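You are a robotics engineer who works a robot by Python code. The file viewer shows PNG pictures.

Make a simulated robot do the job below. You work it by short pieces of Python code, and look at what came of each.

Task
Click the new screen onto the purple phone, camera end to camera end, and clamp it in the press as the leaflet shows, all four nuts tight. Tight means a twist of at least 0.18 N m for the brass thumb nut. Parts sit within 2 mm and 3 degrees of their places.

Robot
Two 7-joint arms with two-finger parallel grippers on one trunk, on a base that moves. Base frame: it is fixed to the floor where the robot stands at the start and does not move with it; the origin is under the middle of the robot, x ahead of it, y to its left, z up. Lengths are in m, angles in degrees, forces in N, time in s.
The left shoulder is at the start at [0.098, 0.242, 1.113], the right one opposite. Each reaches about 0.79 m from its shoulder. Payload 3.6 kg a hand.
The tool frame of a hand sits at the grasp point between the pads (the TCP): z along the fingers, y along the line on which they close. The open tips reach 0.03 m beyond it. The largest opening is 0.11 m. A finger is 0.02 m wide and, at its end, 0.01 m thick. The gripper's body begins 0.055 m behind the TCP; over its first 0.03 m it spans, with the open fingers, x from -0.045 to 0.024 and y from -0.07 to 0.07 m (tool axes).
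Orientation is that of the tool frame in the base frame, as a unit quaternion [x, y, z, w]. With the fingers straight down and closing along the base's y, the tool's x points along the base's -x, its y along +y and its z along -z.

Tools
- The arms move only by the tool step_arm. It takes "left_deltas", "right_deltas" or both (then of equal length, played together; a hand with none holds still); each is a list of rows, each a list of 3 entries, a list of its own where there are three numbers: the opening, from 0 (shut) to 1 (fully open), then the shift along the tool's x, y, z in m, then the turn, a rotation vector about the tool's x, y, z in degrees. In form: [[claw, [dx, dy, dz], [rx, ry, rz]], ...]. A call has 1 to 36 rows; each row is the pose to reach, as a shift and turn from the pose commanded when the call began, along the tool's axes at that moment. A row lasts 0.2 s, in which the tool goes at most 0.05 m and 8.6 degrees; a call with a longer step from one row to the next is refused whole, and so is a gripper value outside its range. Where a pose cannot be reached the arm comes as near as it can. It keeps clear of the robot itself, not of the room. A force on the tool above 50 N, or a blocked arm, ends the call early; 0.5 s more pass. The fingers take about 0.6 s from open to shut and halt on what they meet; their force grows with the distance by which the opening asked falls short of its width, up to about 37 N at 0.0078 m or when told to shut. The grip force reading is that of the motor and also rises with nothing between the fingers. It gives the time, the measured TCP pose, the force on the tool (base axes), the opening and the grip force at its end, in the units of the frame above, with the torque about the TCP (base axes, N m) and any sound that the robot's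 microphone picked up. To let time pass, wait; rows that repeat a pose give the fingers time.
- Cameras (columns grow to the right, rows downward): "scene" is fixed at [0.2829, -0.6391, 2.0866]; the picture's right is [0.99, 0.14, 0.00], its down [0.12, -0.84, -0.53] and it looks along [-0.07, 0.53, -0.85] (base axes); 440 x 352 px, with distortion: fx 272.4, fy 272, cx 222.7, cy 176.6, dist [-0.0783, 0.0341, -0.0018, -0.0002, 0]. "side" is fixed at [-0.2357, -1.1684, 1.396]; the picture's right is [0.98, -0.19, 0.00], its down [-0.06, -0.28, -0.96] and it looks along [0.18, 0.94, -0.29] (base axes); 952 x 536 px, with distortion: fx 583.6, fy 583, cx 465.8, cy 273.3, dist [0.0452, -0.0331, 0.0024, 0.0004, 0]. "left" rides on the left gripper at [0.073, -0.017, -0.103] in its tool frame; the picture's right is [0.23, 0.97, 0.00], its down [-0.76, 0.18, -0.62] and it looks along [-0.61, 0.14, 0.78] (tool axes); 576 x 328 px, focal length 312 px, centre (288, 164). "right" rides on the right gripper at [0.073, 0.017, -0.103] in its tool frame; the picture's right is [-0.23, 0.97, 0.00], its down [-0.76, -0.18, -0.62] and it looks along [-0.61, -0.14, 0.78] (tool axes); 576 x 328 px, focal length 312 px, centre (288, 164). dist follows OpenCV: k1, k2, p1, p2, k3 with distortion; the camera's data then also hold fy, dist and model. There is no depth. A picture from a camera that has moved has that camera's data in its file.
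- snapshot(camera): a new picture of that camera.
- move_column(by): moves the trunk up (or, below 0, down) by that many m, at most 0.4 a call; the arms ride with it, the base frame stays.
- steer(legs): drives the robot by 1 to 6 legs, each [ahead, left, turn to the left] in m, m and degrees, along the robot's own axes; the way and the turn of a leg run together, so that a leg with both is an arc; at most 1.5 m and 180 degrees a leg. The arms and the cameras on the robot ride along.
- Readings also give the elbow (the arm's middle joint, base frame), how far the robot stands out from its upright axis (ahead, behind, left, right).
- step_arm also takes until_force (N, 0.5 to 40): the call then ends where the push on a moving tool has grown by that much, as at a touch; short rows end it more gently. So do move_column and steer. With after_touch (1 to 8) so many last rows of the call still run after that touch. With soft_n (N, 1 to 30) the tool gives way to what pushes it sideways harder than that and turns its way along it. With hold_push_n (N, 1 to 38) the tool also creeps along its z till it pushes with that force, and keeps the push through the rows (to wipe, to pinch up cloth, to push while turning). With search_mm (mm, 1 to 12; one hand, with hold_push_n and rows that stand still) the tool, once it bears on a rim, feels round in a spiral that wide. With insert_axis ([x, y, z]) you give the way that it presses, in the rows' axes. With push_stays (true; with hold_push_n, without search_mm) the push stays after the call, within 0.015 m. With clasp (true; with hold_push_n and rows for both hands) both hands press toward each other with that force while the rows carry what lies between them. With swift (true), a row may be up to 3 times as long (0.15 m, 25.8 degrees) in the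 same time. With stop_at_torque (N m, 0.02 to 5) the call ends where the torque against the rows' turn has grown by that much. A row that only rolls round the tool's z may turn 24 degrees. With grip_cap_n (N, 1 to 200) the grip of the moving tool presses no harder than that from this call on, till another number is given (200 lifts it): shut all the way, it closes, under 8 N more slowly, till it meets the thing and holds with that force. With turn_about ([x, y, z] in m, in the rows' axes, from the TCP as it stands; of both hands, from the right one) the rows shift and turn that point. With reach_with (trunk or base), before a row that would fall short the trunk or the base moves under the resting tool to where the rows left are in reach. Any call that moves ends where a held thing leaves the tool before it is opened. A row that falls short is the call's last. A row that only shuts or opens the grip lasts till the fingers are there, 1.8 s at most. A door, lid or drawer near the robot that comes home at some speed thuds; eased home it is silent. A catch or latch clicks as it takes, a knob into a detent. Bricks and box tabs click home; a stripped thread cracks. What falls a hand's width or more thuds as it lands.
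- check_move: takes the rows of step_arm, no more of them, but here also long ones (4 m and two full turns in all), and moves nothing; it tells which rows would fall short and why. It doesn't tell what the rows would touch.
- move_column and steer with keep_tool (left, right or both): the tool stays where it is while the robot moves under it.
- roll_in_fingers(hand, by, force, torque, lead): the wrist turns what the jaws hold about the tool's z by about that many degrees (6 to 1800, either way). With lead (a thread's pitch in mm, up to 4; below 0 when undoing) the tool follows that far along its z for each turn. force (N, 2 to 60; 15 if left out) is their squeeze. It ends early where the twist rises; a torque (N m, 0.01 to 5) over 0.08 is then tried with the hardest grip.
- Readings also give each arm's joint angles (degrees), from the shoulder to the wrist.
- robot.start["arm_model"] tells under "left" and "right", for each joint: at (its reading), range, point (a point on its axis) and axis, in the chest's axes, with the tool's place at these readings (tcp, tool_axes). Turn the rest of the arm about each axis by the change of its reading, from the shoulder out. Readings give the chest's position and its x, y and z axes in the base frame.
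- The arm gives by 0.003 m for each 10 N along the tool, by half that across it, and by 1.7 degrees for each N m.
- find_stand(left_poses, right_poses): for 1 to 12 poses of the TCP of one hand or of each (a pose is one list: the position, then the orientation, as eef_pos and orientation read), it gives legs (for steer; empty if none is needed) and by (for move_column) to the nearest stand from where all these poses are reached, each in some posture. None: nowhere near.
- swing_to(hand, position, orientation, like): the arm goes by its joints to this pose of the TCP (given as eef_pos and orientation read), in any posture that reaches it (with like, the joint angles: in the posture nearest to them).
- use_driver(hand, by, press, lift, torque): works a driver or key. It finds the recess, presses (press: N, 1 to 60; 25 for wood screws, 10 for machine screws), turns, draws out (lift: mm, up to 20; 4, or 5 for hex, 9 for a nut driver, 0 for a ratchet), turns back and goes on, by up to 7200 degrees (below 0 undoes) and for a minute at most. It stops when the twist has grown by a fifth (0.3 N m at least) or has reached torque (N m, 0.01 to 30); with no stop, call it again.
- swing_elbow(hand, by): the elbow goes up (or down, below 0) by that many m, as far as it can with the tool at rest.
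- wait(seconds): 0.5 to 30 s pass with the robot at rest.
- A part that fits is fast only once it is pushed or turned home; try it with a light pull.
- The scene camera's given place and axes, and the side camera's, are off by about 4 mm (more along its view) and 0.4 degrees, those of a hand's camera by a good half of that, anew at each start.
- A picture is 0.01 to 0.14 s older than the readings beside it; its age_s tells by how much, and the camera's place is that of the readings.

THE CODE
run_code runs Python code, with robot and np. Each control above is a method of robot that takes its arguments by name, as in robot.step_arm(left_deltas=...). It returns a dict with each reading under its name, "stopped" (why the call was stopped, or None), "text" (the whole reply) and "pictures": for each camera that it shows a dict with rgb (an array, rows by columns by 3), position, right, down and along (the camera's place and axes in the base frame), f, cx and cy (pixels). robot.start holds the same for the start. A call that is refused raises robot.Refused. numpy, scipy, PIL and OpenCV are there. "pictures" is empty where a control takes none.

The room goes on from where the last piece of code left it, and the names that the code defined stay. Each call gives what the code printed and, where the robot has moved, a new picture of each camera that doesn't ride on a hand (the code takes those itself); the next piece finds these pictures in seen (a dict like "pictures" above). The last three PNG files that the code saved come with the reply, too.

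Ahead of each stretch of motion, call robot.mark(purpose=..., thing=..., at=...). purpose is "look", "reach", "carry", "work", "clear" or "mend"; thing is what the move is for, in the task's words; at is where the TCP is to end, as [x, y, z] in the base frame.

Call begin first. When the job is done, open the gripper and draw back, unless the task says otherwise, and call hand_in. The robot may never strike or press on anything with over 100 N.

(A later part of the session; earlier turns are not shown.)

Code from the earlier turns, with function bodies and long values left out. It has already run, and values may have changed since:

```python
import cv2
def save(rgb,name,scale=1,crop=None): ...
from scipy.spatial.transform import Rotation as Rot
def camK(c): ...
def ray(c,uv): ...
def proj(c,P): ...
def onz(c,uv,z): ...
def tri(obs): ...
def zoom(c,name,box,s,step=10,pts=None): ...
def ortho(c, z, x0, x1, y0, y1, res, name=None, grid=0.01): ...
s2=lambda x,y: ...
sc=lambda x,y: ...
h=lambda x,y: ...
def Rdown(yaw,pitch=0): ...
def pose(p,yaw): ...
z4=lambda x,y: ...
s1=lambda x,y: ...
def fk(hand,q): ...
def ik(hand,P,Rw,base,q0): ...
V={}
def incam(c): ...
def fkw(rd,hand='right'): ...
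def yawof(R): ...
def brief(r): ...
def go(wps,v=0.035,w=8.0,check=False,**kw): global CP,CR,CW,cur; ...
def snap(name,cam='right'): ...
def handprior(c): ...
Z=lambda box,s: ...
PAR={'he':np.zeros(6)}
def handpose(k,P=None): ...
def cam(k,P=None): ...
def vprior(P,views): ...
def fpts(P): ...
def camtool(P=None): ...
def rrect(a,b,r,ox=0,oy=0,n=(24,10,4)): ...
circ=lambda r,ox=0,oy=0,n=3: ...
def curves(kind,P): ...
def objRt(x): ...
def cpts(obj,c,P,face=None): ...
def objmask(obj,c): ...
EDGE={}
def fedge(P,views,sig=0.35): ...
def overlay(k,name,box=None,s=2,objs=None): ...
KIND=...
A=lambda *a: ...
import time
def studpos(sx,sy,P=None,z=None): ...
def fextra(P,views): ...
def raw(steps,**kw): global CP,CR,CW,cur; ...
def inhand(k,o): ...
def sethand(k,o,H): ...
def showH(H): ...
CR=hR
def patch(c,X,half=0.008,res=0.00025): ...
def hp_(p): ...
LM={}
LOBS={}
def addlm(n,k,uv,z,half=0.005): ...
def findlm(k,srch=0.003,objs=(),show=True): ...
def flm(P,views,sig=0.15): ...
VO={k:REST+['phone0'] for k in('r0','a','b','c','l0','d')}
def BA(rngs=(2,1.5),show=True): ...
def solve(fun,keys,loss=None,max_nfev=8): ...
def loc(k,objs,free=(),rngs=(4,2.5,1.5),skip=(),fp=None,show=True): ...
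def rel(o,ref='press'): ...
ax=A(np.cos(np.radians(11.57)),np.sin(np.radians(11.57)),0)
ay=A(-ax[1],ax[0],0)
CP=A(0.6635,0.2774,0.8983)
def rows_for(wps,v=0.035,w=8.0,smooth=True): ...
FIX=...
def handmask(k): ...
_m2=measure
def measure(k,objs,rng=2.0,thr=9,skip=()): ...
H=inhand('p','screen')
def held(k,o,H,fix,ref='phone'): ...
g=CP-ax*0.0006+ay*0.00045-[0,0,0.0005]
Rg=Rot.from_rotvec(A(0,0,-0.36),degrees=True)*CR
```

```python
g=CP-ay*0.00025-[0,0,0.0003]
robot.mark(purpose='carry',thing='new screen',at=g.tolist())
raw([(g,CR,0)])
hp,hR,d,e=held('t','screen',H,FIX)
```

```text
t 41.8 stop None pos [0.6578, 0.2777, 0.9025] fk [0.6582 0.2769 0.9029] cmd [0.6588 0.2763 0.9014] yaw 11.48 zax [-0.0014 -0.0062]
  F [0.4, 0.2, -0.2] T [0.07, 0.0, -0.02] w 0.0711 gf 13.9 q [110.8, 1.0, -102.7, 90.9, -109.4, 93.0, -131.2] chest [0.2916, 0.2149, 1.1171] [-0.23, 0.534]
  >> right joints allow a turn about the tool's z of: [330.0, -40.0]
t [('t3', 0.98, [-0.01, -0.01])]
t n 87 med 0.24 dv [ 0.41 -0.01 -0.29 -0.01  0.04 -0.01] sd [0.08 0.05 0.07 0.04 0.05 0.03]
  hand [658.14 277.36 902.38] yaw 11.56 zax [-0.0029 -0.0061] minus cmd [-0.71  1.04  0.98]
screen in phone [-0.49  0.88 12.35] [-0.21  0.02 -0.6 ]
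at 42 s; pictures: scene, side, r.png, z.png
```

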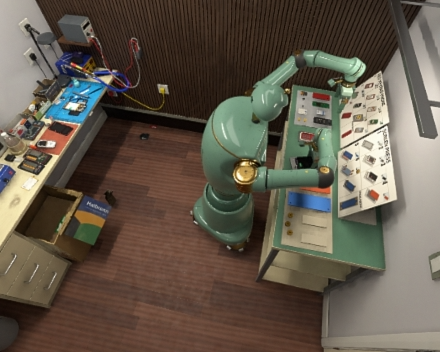

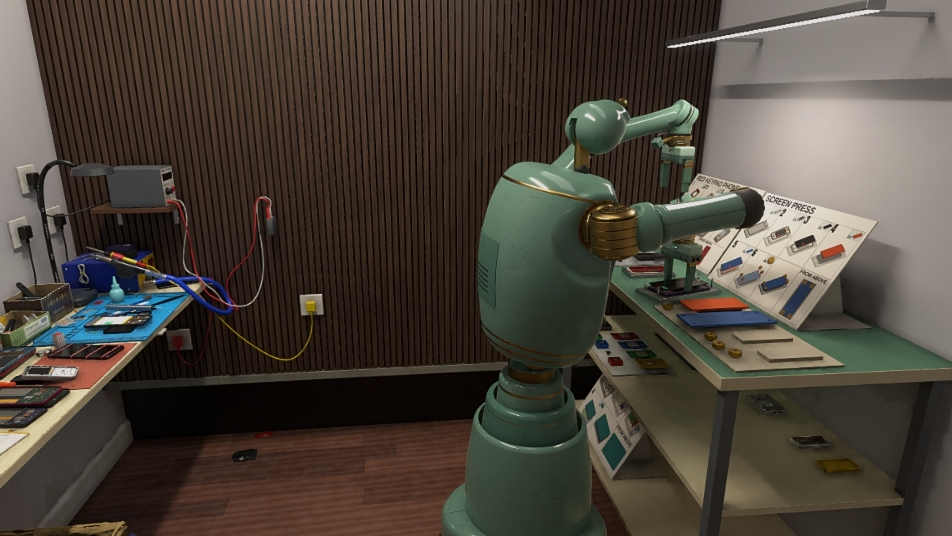

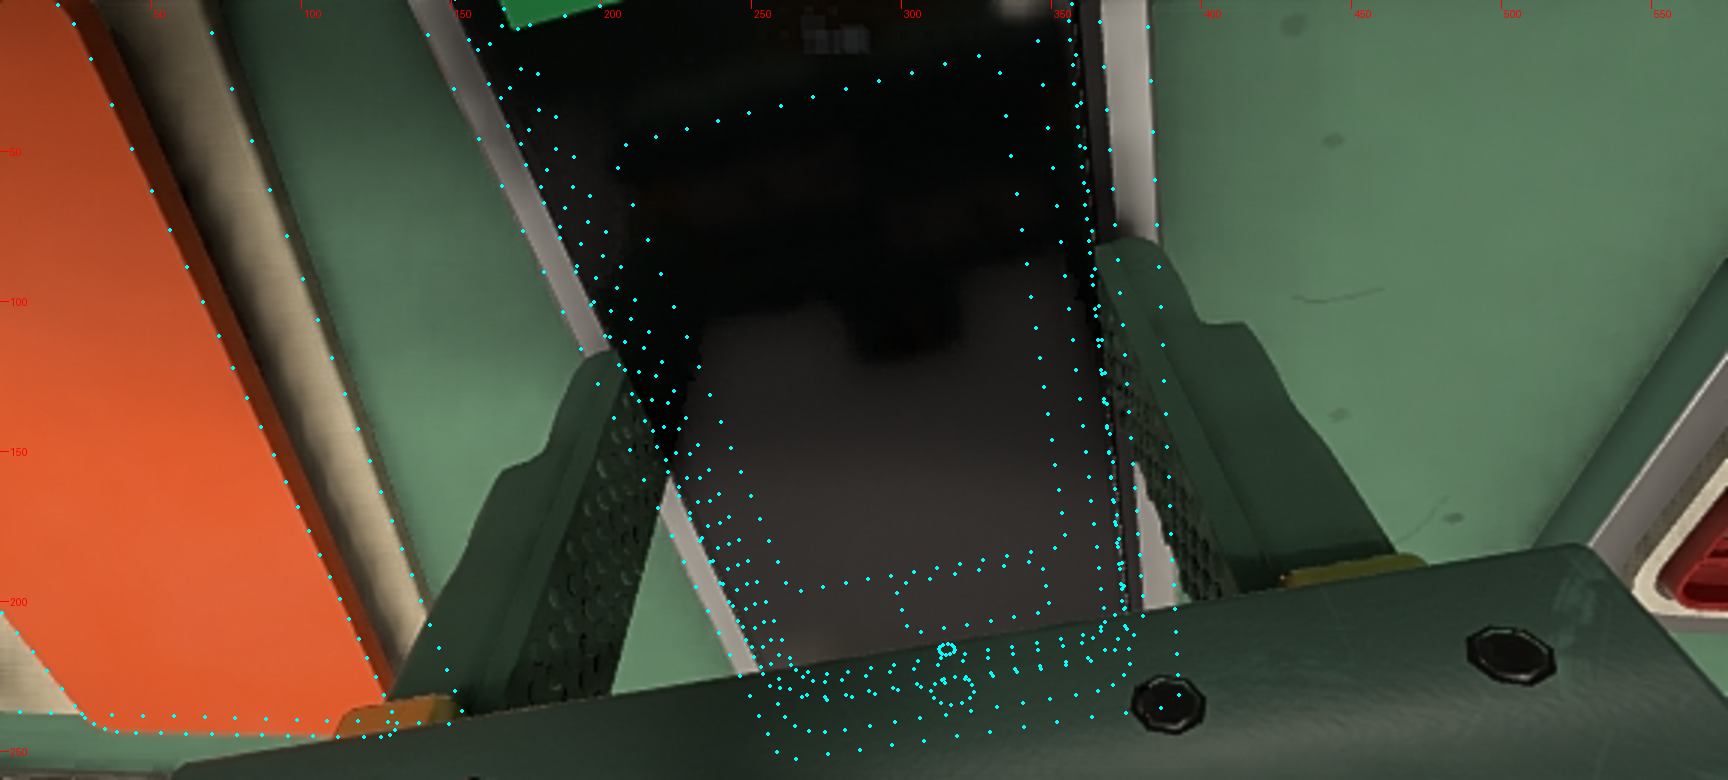

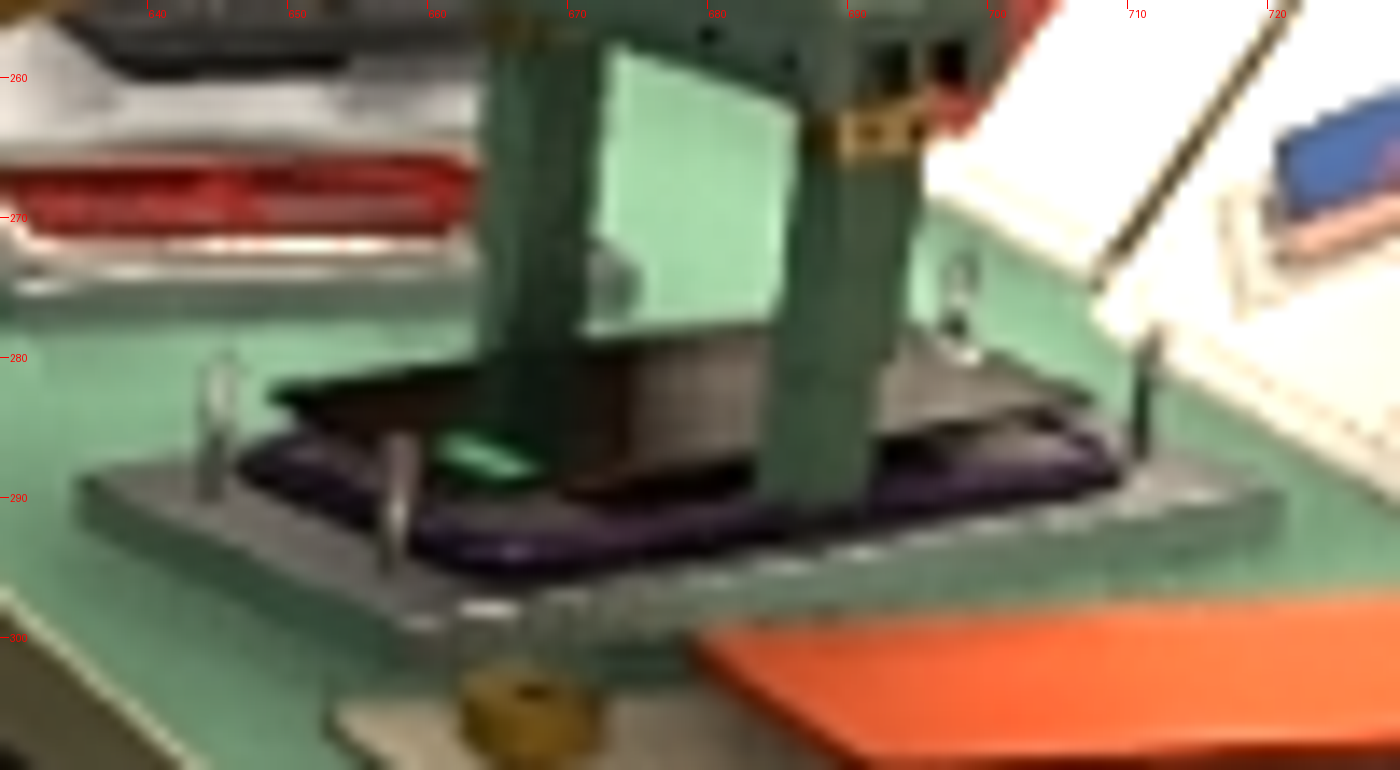

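```python
_snap2=snap
def snap(name,cam='right'):
    time.sleep(0.6);return _snap2(name,cam)
g=CP+ax*0.00025-ay*0.0005+[0,0,0.0002]
Rg=Rot.from_rotvec(A(0,0,0.06),degrees=True)*CR
robot.mark(purpose='carry',thing='new screen',at=g.tolist())
raw([(g,Rg,0)])
hp,hR,d,e=held('u','screen',H,FIX)
```

```text
t 42.3 stop None pos [0.6592, 0.2768, 0.901] fk [0.6589 0.2761 0.9025] cmd [0.6592 0.2759 0.9016] yaw 11.59 zax [-0.0036 -0.0044]
  F [-0.3, 1.3, 1.7] T [0.15, 0.02, 0.07] w 0.0711 gf 13.6 q [110.7, 1.2, -102.7, 90.9, -109.4, 92.9, -131.4] chest [0.2915, 0.2149, 1.1171] [-0.23, 0.534]
  >> right joints allow a turn about the tool's z of: [330.0, -40.0]
u [('t3', 0.98, [-0.01, 0.01])]
u n 87 med 0.27 dv [-0.   -0.08  0.47 -0.    0.03 -0.03] sd [0.08 0.05 0.07 0.04 0.04 0.03]
  hand [658.72 276.63 902.27] yaw 11.62 zax [-0.0043 -0.0044] minus cmd [-0.47  0.74  0.67]
screen in phone [-0.08  0.09 12.24] [-0.15  0.08 -0.49]
at 42 s; pictures: scene, side, r.png, z.png
```

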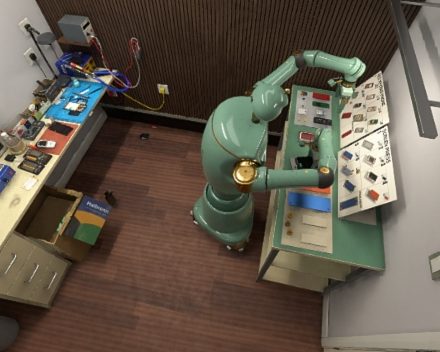

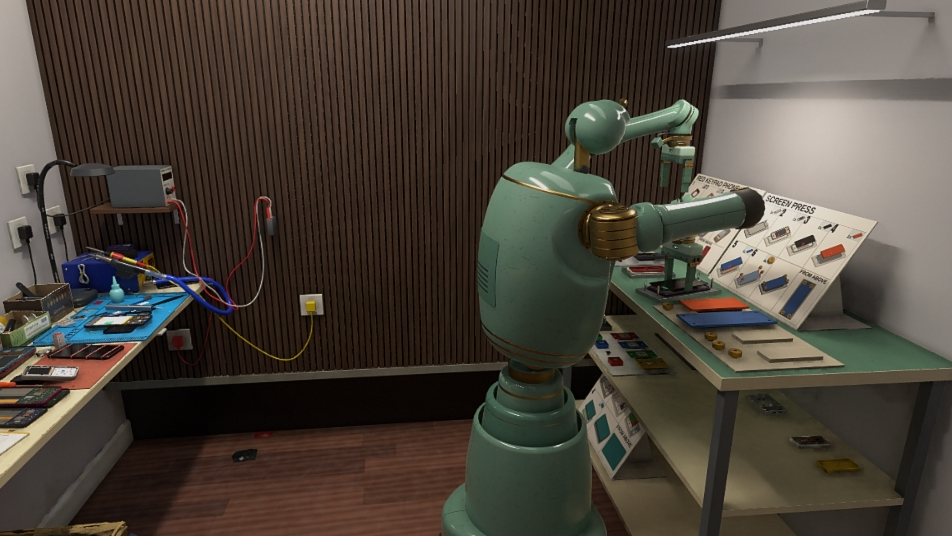

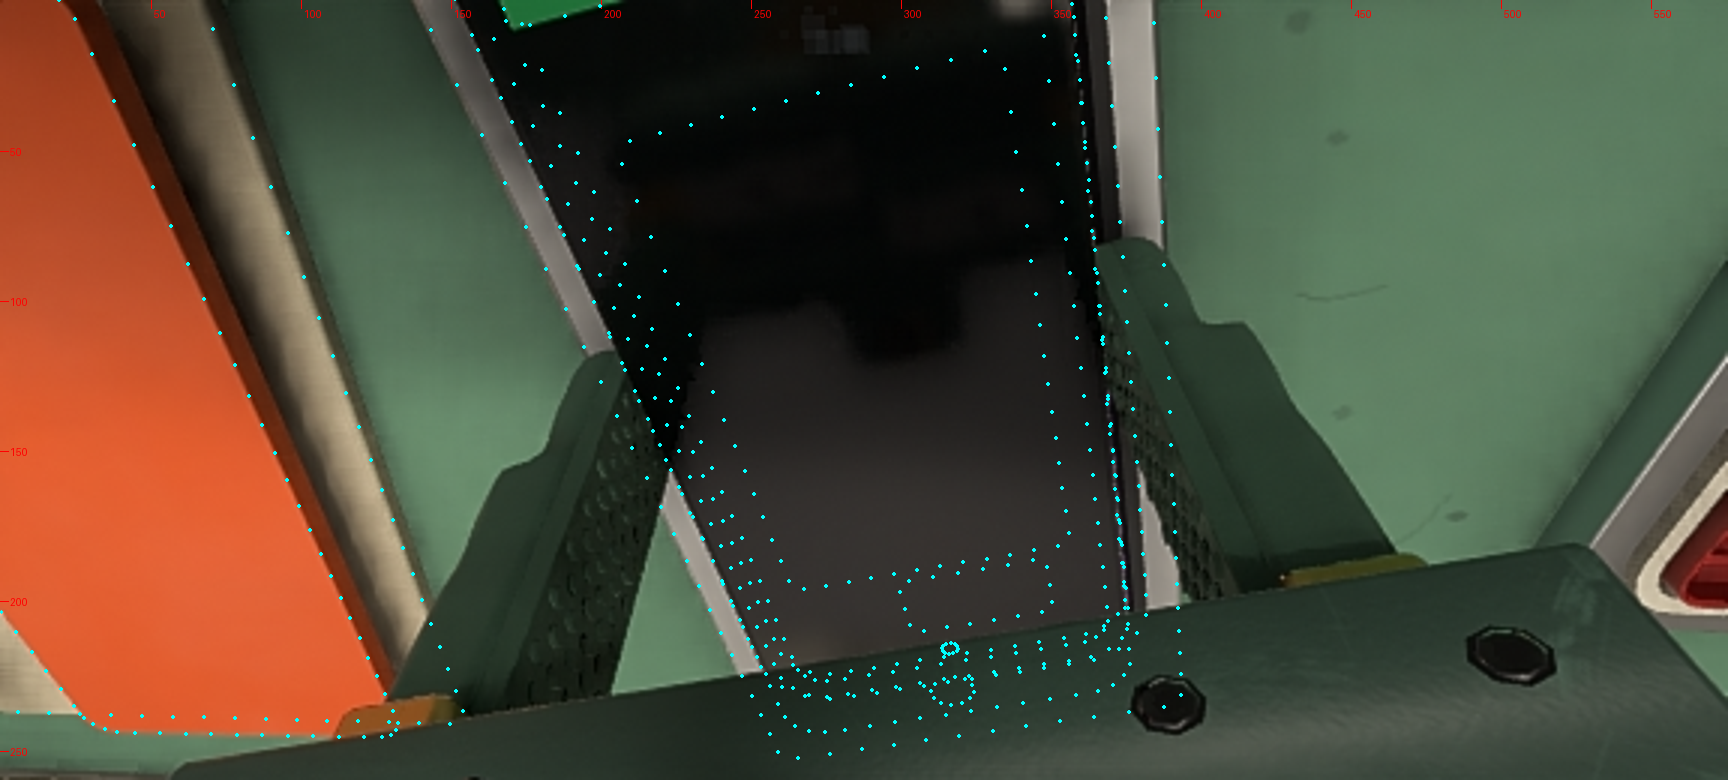

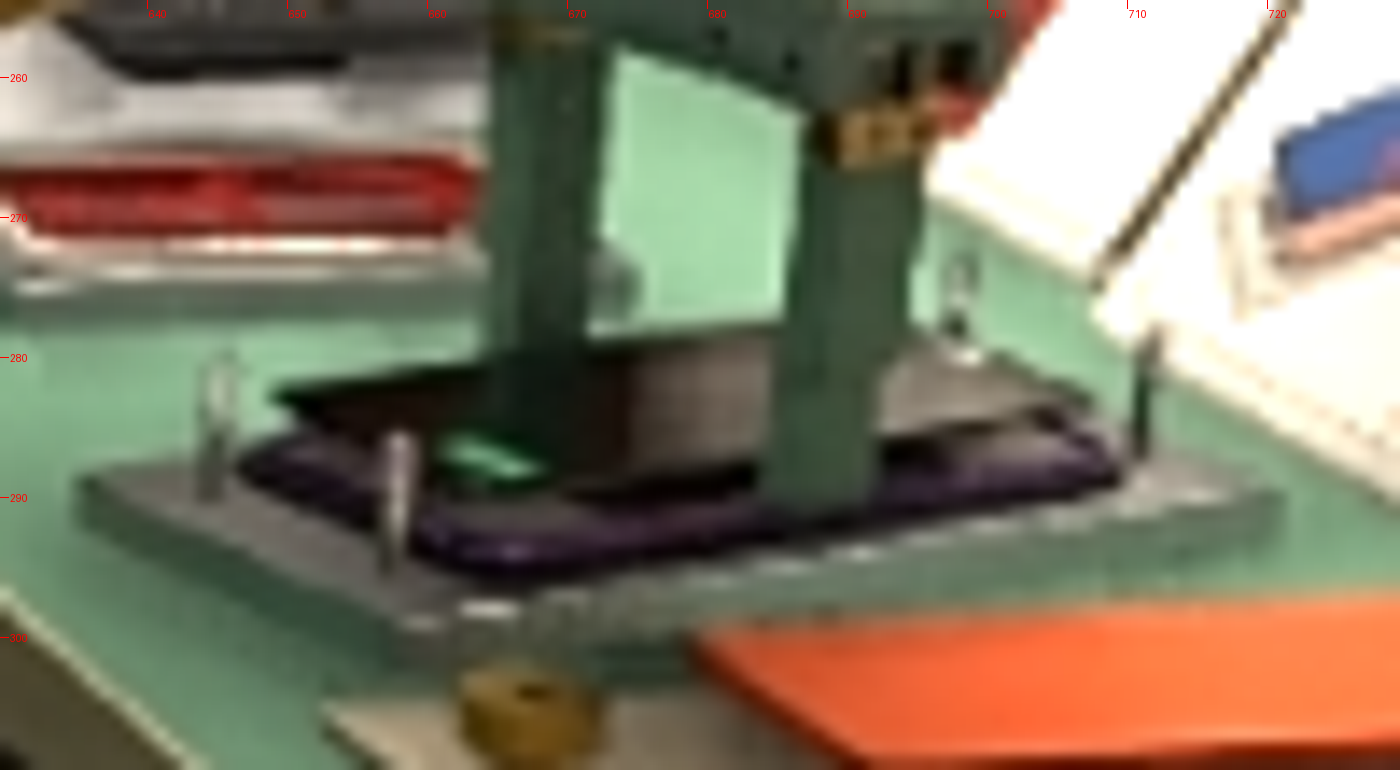

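```python
def strip(k,ref,z,x0,x1,y0,y1,res=0.1,gain=3):
    R,t=objRt(PAR['o_'+ref]);X,Y=np.meshgrid(np.arange(x0,x1,res*1.0),np.arange(y1,y0,-res*0.5))
    P=(np.c_[X.ravel(),Y.ravel(),np.full(X.size,z)]@R.T+t)/1000;uv=proj(cam(k),P).astype(np.float32)
    return np.clip(cv2.remap(np.asarray(V[k]['rgb'],np.float32),uv[:,0].reshape(X.shape),uv[:,1].reshape(X.shape),cv2.INTER_CUBIC)*gain,0,255)
ims=[]
for k in('m','r','t','u'):
    s_=strip(k,'phone',1.0,-55,65,33,43);s_[int((43-37.4)/.05),::6]=(0,255,255);ims+=[s_,np.full((6,s_.shape[1],3),255)]
save(np.vstack(ims),'z.png')
```

```text
at 42 s; pictures: z.png
```

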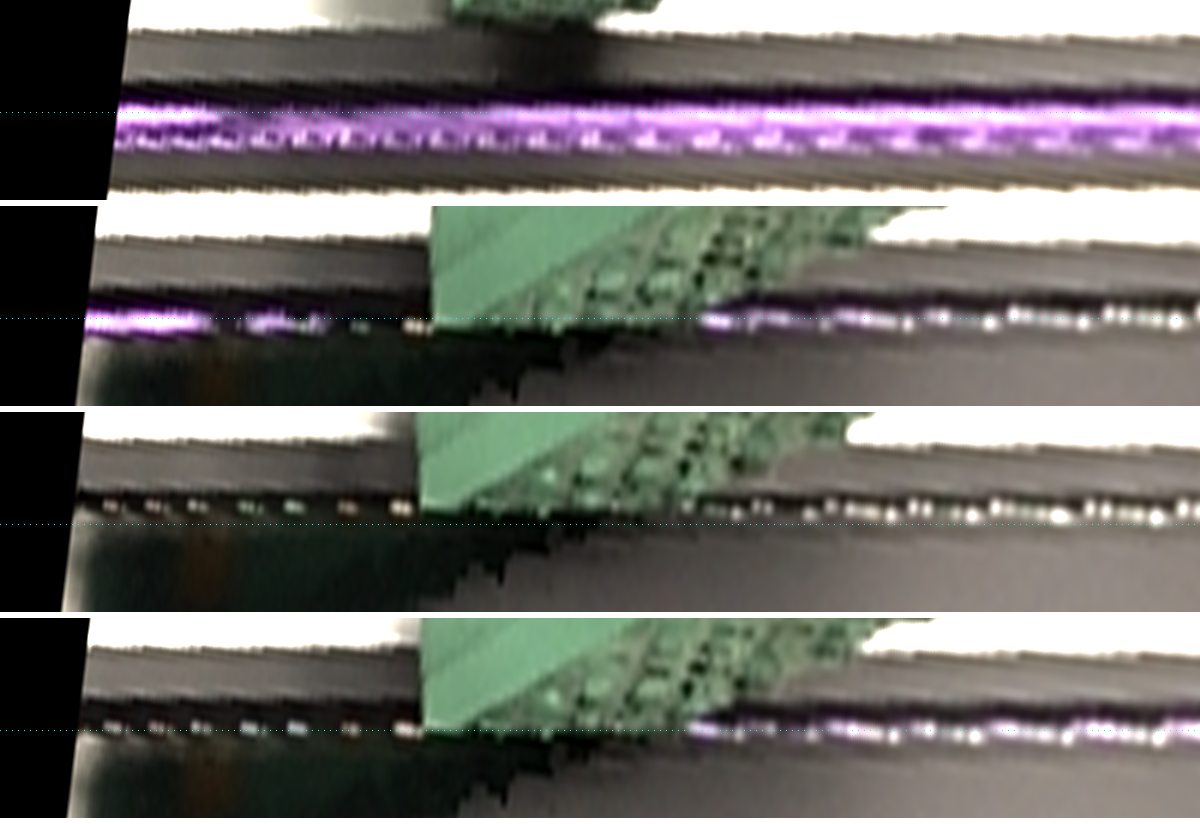

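```python
robot.mark(purpose='clear',thing='new screen',at=CP.tolist())
raw([(CP.copy(),CR,0.73)])
c=snap('v');PAR['o_screen']=np.r_[PAR['o_phone'][:2],PAR['o_phone'][2]+2.5,PAR['o_phone'][3],0,0]
hp,hR=loc('v',['mat','plate','pad','press'],skip=[('press','rimi')]);zoom(c,'r.png',(0,0,576,260),3,50)
ims=[]
for y0,y1 in((31,43),(-43,-31)):
  for k in('m','v'):
    s_=strip(k,'phone',1.7,-65,70,y0,y1);s_[int((y1-np.sign(y1)*35.55)/.05),::6]=(0,255,255);ims+=[s_,np.full((6,s_.shape[1],3),255)]
save(np.vstack(ims),'z2.png')
c=snap('S1','side');c['rgb']=np.clip(c['rgb']*1.6,0,255);zoom(c,'z.png',(630,255,730,310),14)
```

```text
t 43.0 stop None pos [0.6596, 0.2765, 0.9007] fk [0.6596 0.276  0.9025] cmd [0.6592 0.2759 0.9016] yaw 11.59 zax [-0.0036 -0.0044]
  F [0.0, 0.3, 0.4] T [0.01, 0.0, -0.02] w 0.0797 gf 0.1 q [110.7, 1.2, -102.7, 90.8, -109.4, 92.9, -131.4] chest [0.2916, 0.2149, 1.1171] [-0.23, 0.534]
  >> right_mean force: [-0.58, 0.15, 0.37]
  >> right joints allow a turn about the tool's z of: [330.0, -40.0]
v [('t3', 0.98, [-0.01, 0.01])]
v n 111 med 0.22 dv [-0.44 -0.35 -0.16 -0.04  0.09 -0.01] sd [0.08 0.05 0.06 0.03 0.05 0.02]
  hand [658.83 276.2  901.51] yaw 11.59 zax [-0.0054 -0.005 ] minus cmd [-0.36  0.31 -0.09]
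at 43 s; pictures: scene, side, r.png, z2.png, z.png
```

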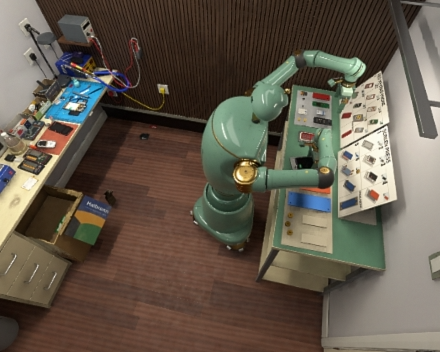

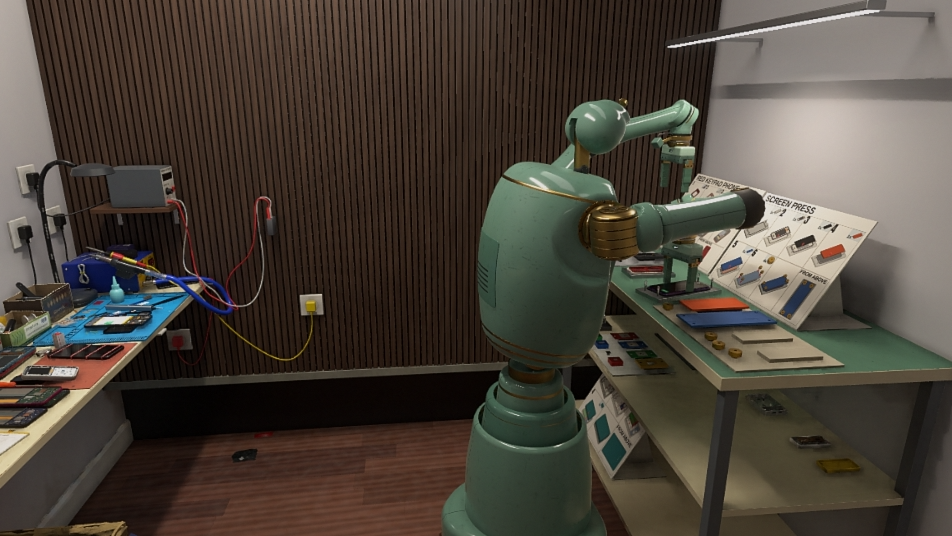

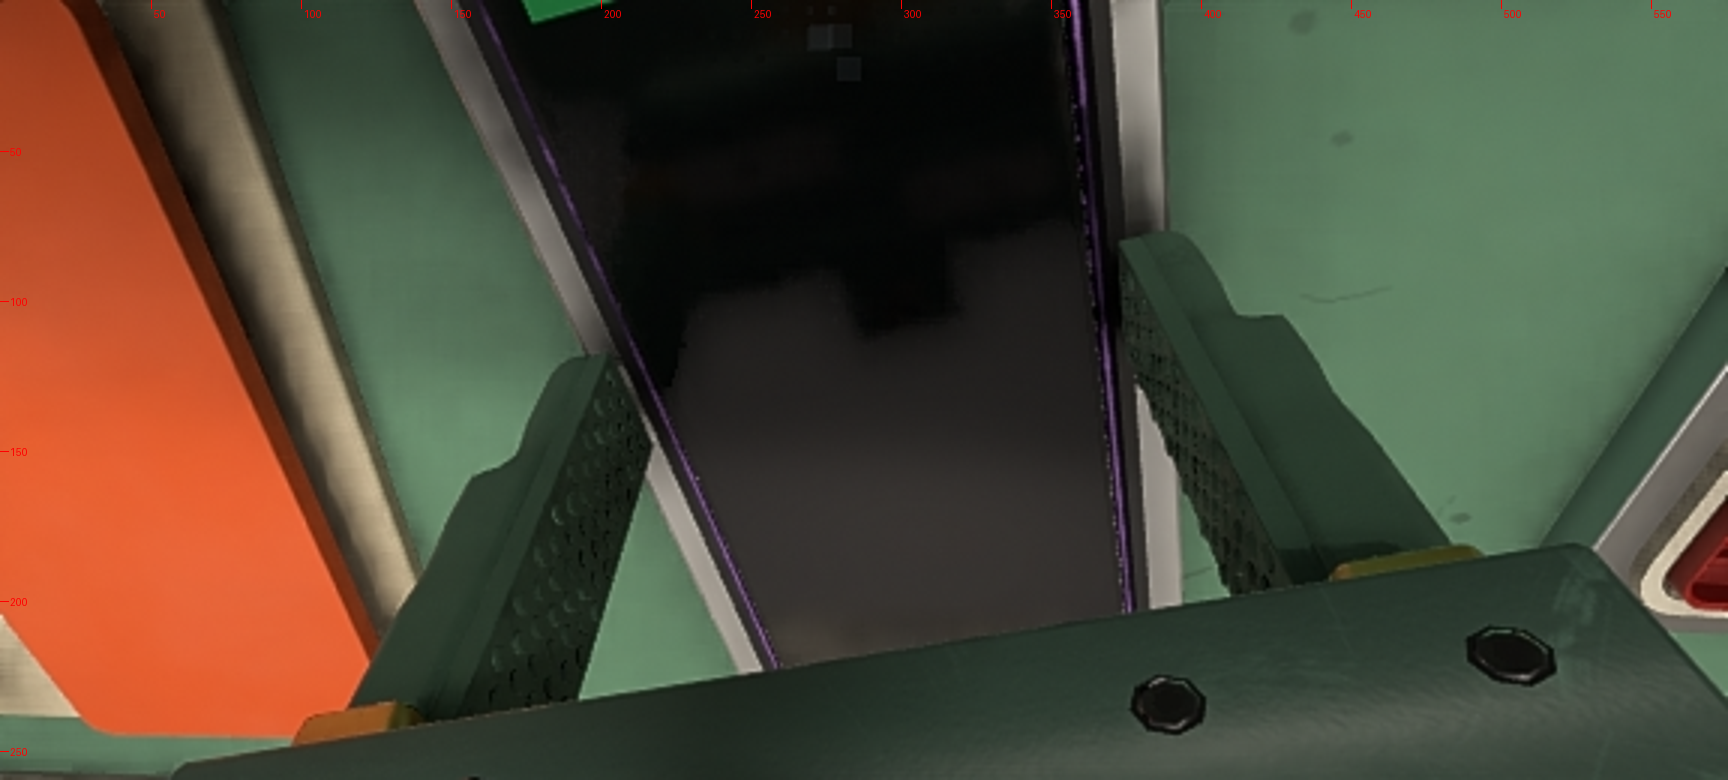

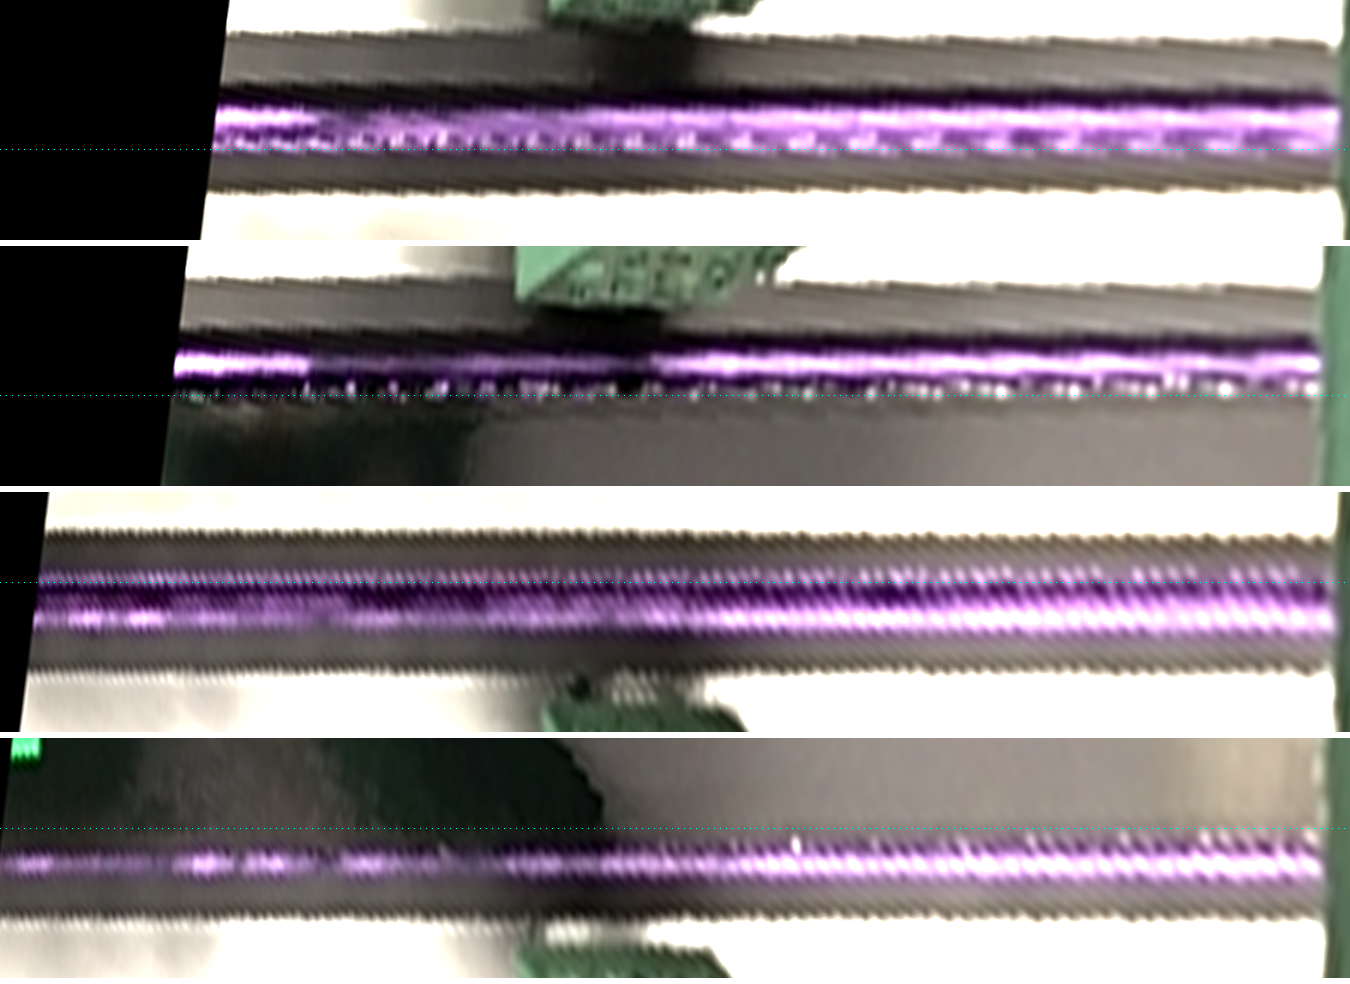

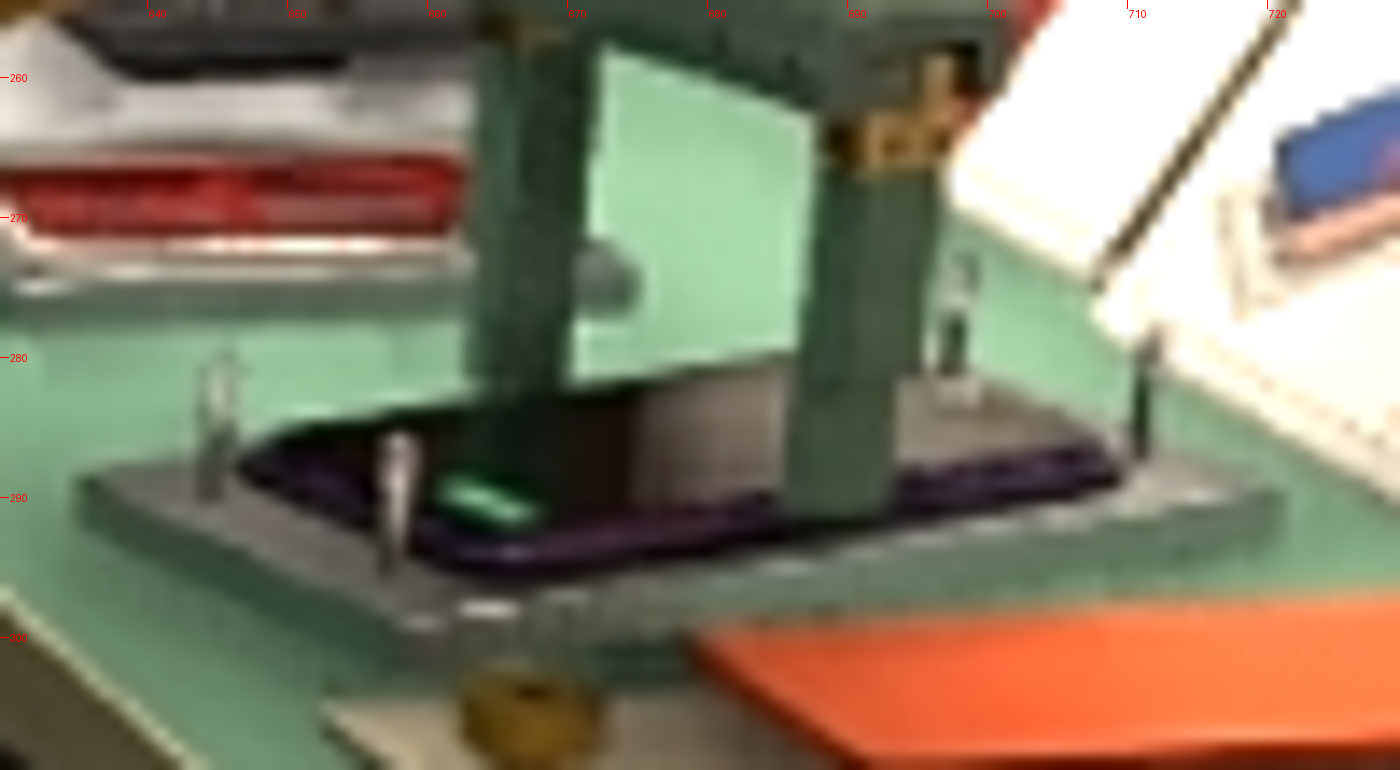

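```python
def local(k,uv,z,ref='phone'):
    R,t=objRt(PAR['o_'+ref]);return R.T@(onz(cam(k),uv,(t[2]+z)/1000)*1000-t)
print('label corner',local('v',(531/3-.5,23/3-.5),3.8),'model',PAR['g_screen'][6]+PAR['g_screen'][8],PAR['g_screen'][7]-PAR['g_screen'][9])
pc=A(0.6626,0.2770,0.0)
robot.mark(purpose='reach',thing='new screen',at=[0.6626,0.277,0.905])
raw([(CP+[0,0,0.006],CR,0.73),(pc+[-0.001,0,0.914],Rdown(11.7),0.70),(pc+[0,0,0.916],Rdown(11.7),0.55),(pc+[0,0,0.916],Rdown(11.7),0.38)])
c=snap('w');hp,hR=loc('w',['mat','plate','pad','press'],skip=[('press','rimi')]);zoom(c,'r.png',(0,0,576,260),3,50)
PAR['o_screen'][2]=PAR['o_phone'][2]+3.8
overlay('w','z.png',(230,170,400,240),9,['screen'])
```

```text
label corner [-61.4797 -31.1785   3.8   ] model -62.12274652359878 -30.4972016432517
t 45.2 stop None pos [0.663, 0.2783, 0.9161] fk [0.663  0.2774 0.917 ] cmd [0.6626 0.277  0.916 ] yaw 11.59 zax [ 0.0064 -0.0034]
  F [-1.2, 0.0, 0.2] T [-0.01, 0.0, -0.01] w 0.042 gf 0.2 q [112.4, 1.1, -102.0, 90.3, -108.5, 93.9, -132.4] chest [0.2916, 0.2149, 1.1171] [-0.23, 0.534]
  >> right joints allow a turn about the tool's z of: [330.0, -40.0]
w [('t3', 0.98, [0.03, 0.04]), ('t5', 0.98, [0.01, 0.0]), ('t6', 0.97, [0.03, 0.06]), ('t7', 0.9, [0.03, -0.09])]
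w n 137 med 0.26 dv [-0.35 -0.26 -0.04  0.01 -0.01  0.02] sd [0.07 0.05 0.05 0.02 0.04 0.02]
  hand [662.34 277.54 916.47] yaw 11.62 zax [ 0.0052 -0.003 ] minus cmd [-0.26  0.54  0.47]
at 45 s; pictures: scene, side, r.png, z.png
```

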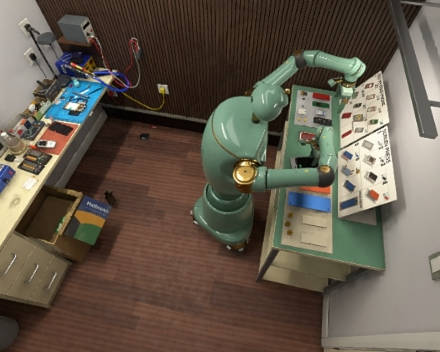

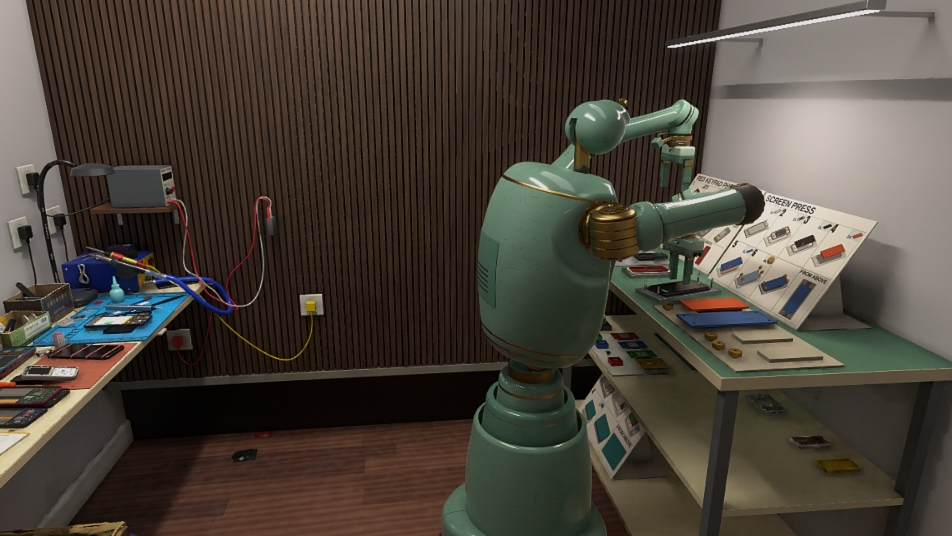

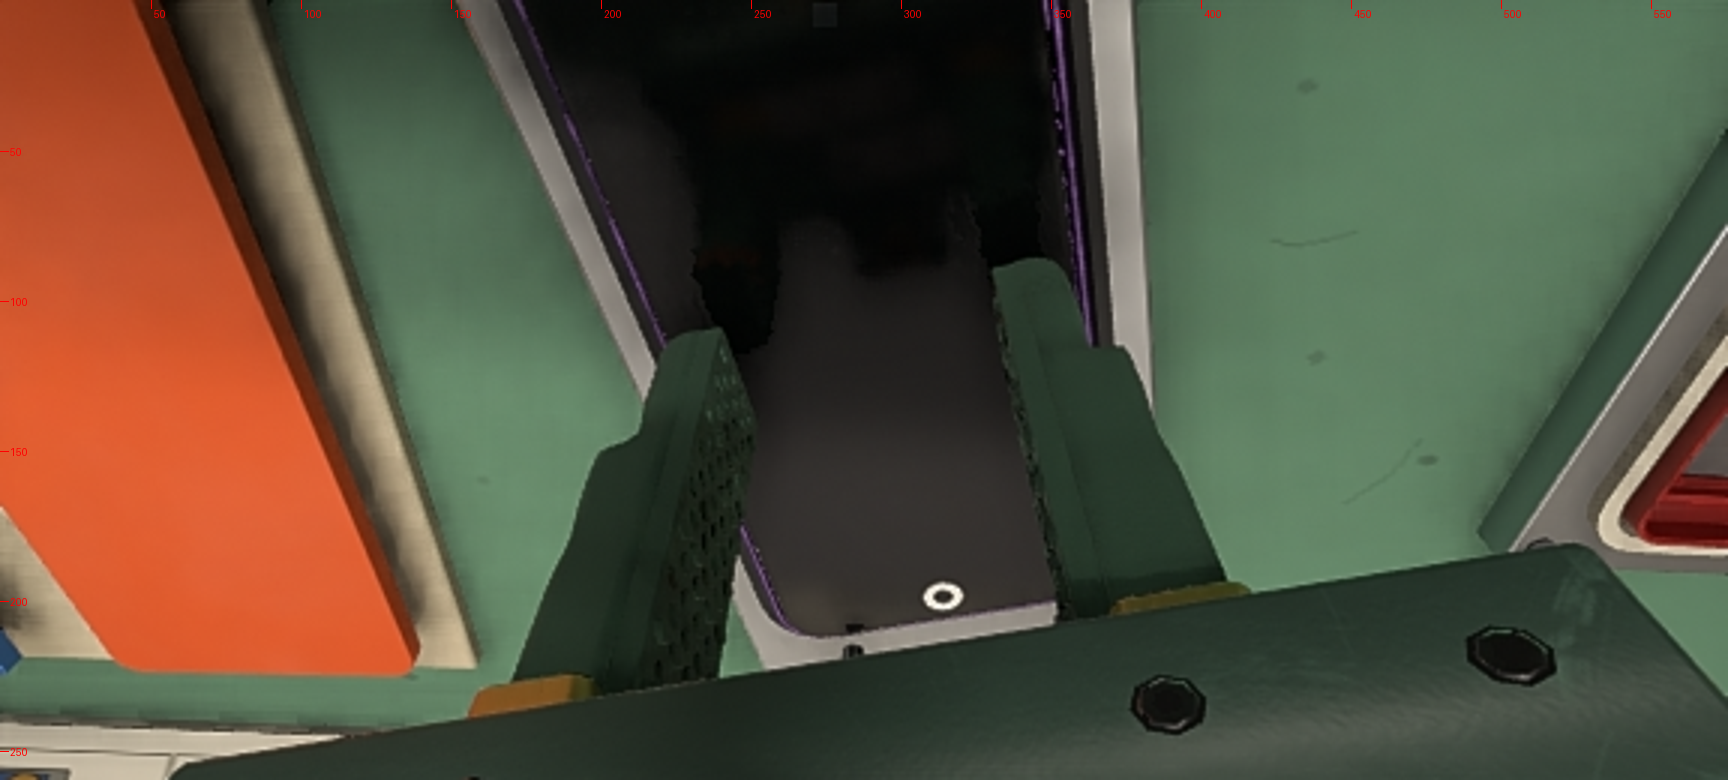

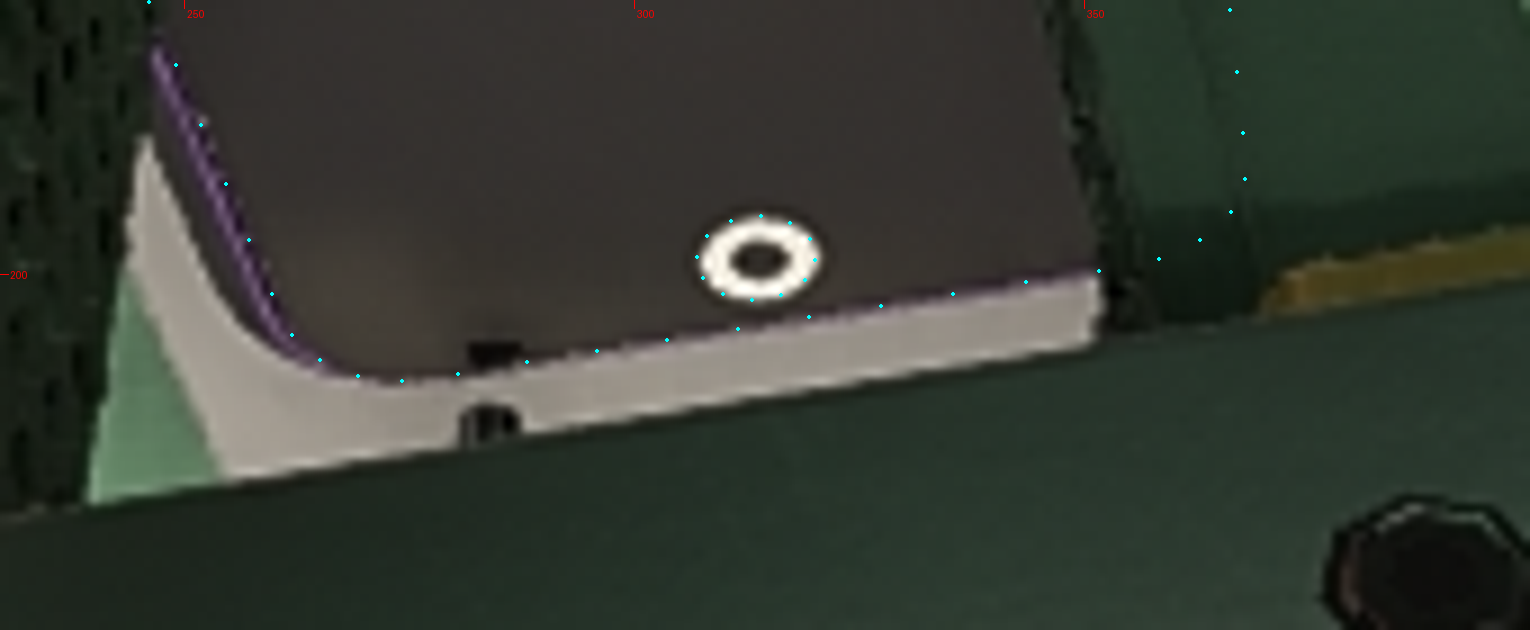

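```python
p=CP.copy();p[1]-=0.0002
zs=[0.912,0.908,0.906]+list(np.arange(0.905,0.8915,-0.001))
robot.mark(purpose='work',thing='new screen',at=[0.6626,0.277,0.902])
r=raw([(A(p[0],p[1],z),CR,0.38) for z in zs],until_force=25)
print(zs)
c=snap('x');hp,hR=loc('x',['mat','plate','pad','press'],skip=[('press','rimi')]);zoom(c,'r.png',(0,0,576,260),3,50)
def strips(ks):
    ims=[]
    for y0,y1 in((31,43),(-43,-31)):
      for k in ks:
        s_=strip(k,'phone',1.7,-65,70,y0,y1);s_[int((y1-np.sign(y1)*35.55)/.05),::6]=(0,255,255);ims+=[s_,np.full((6,s_.shape[1],3),255)]
    save(np.vstack(ims),'z2.png')
strips(('v','x'))
```

```text
t 48.8 stop None pos [0.6619, 0.275, 0.9023] fk [0.6618 0.2768 0.9028] cmd [0.6626 0.2768 0.892 ] yaw 11.71 zax [0.004  0.0004]
  F [-0.6, -2.9, 23.2] T [-0.02, 0.05, 0.0] w 0.0422 gf 0.2 q [109.9, 1.3, -101.9, 90.4, -111.1, 93.6, -131.8] chest [0.2898, 0.2145, 1.1172] [-0.23, 0.534]
  >> right joints allow a turn about the tool's z of: [330.0, -40.0]
  >> heard: snap
[0.912, 0.908, 0.906, np.float64(0.905), np.float64(0.904), np.float64(0.903), np.float64(0.902), np.float64(0.901), np.float64(0.9), np.float64(0.899), np.float64(0.898), np.float64(0.897), np.float64(0.896), np.float64(0.895), np.float64(0.894), np.float64(0.893), np.float64(0.892)]
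x [('t3', 0.98, [-0.01, 0.17]), ('t5', 0.98, [-0.03, -0.06]), ('t6', 0.97, [0.02, -0.01]), ('t7', 0.92, [0.05, -0.02])]
x n 119 med 0.25 dv [ 0.25  0.02 -0.05  0.03 -0.06 -0.  ] sd [0.06 0.04 0.04 0.02 0.04 0.02]
  hand [661.98 276.92 902.29] yaw 11.61 zax [0.008  0.0008] minus cmd [-0.62  0.12 10.29]
at 49 s; pictures: scene, side, r.png, z2.png
```

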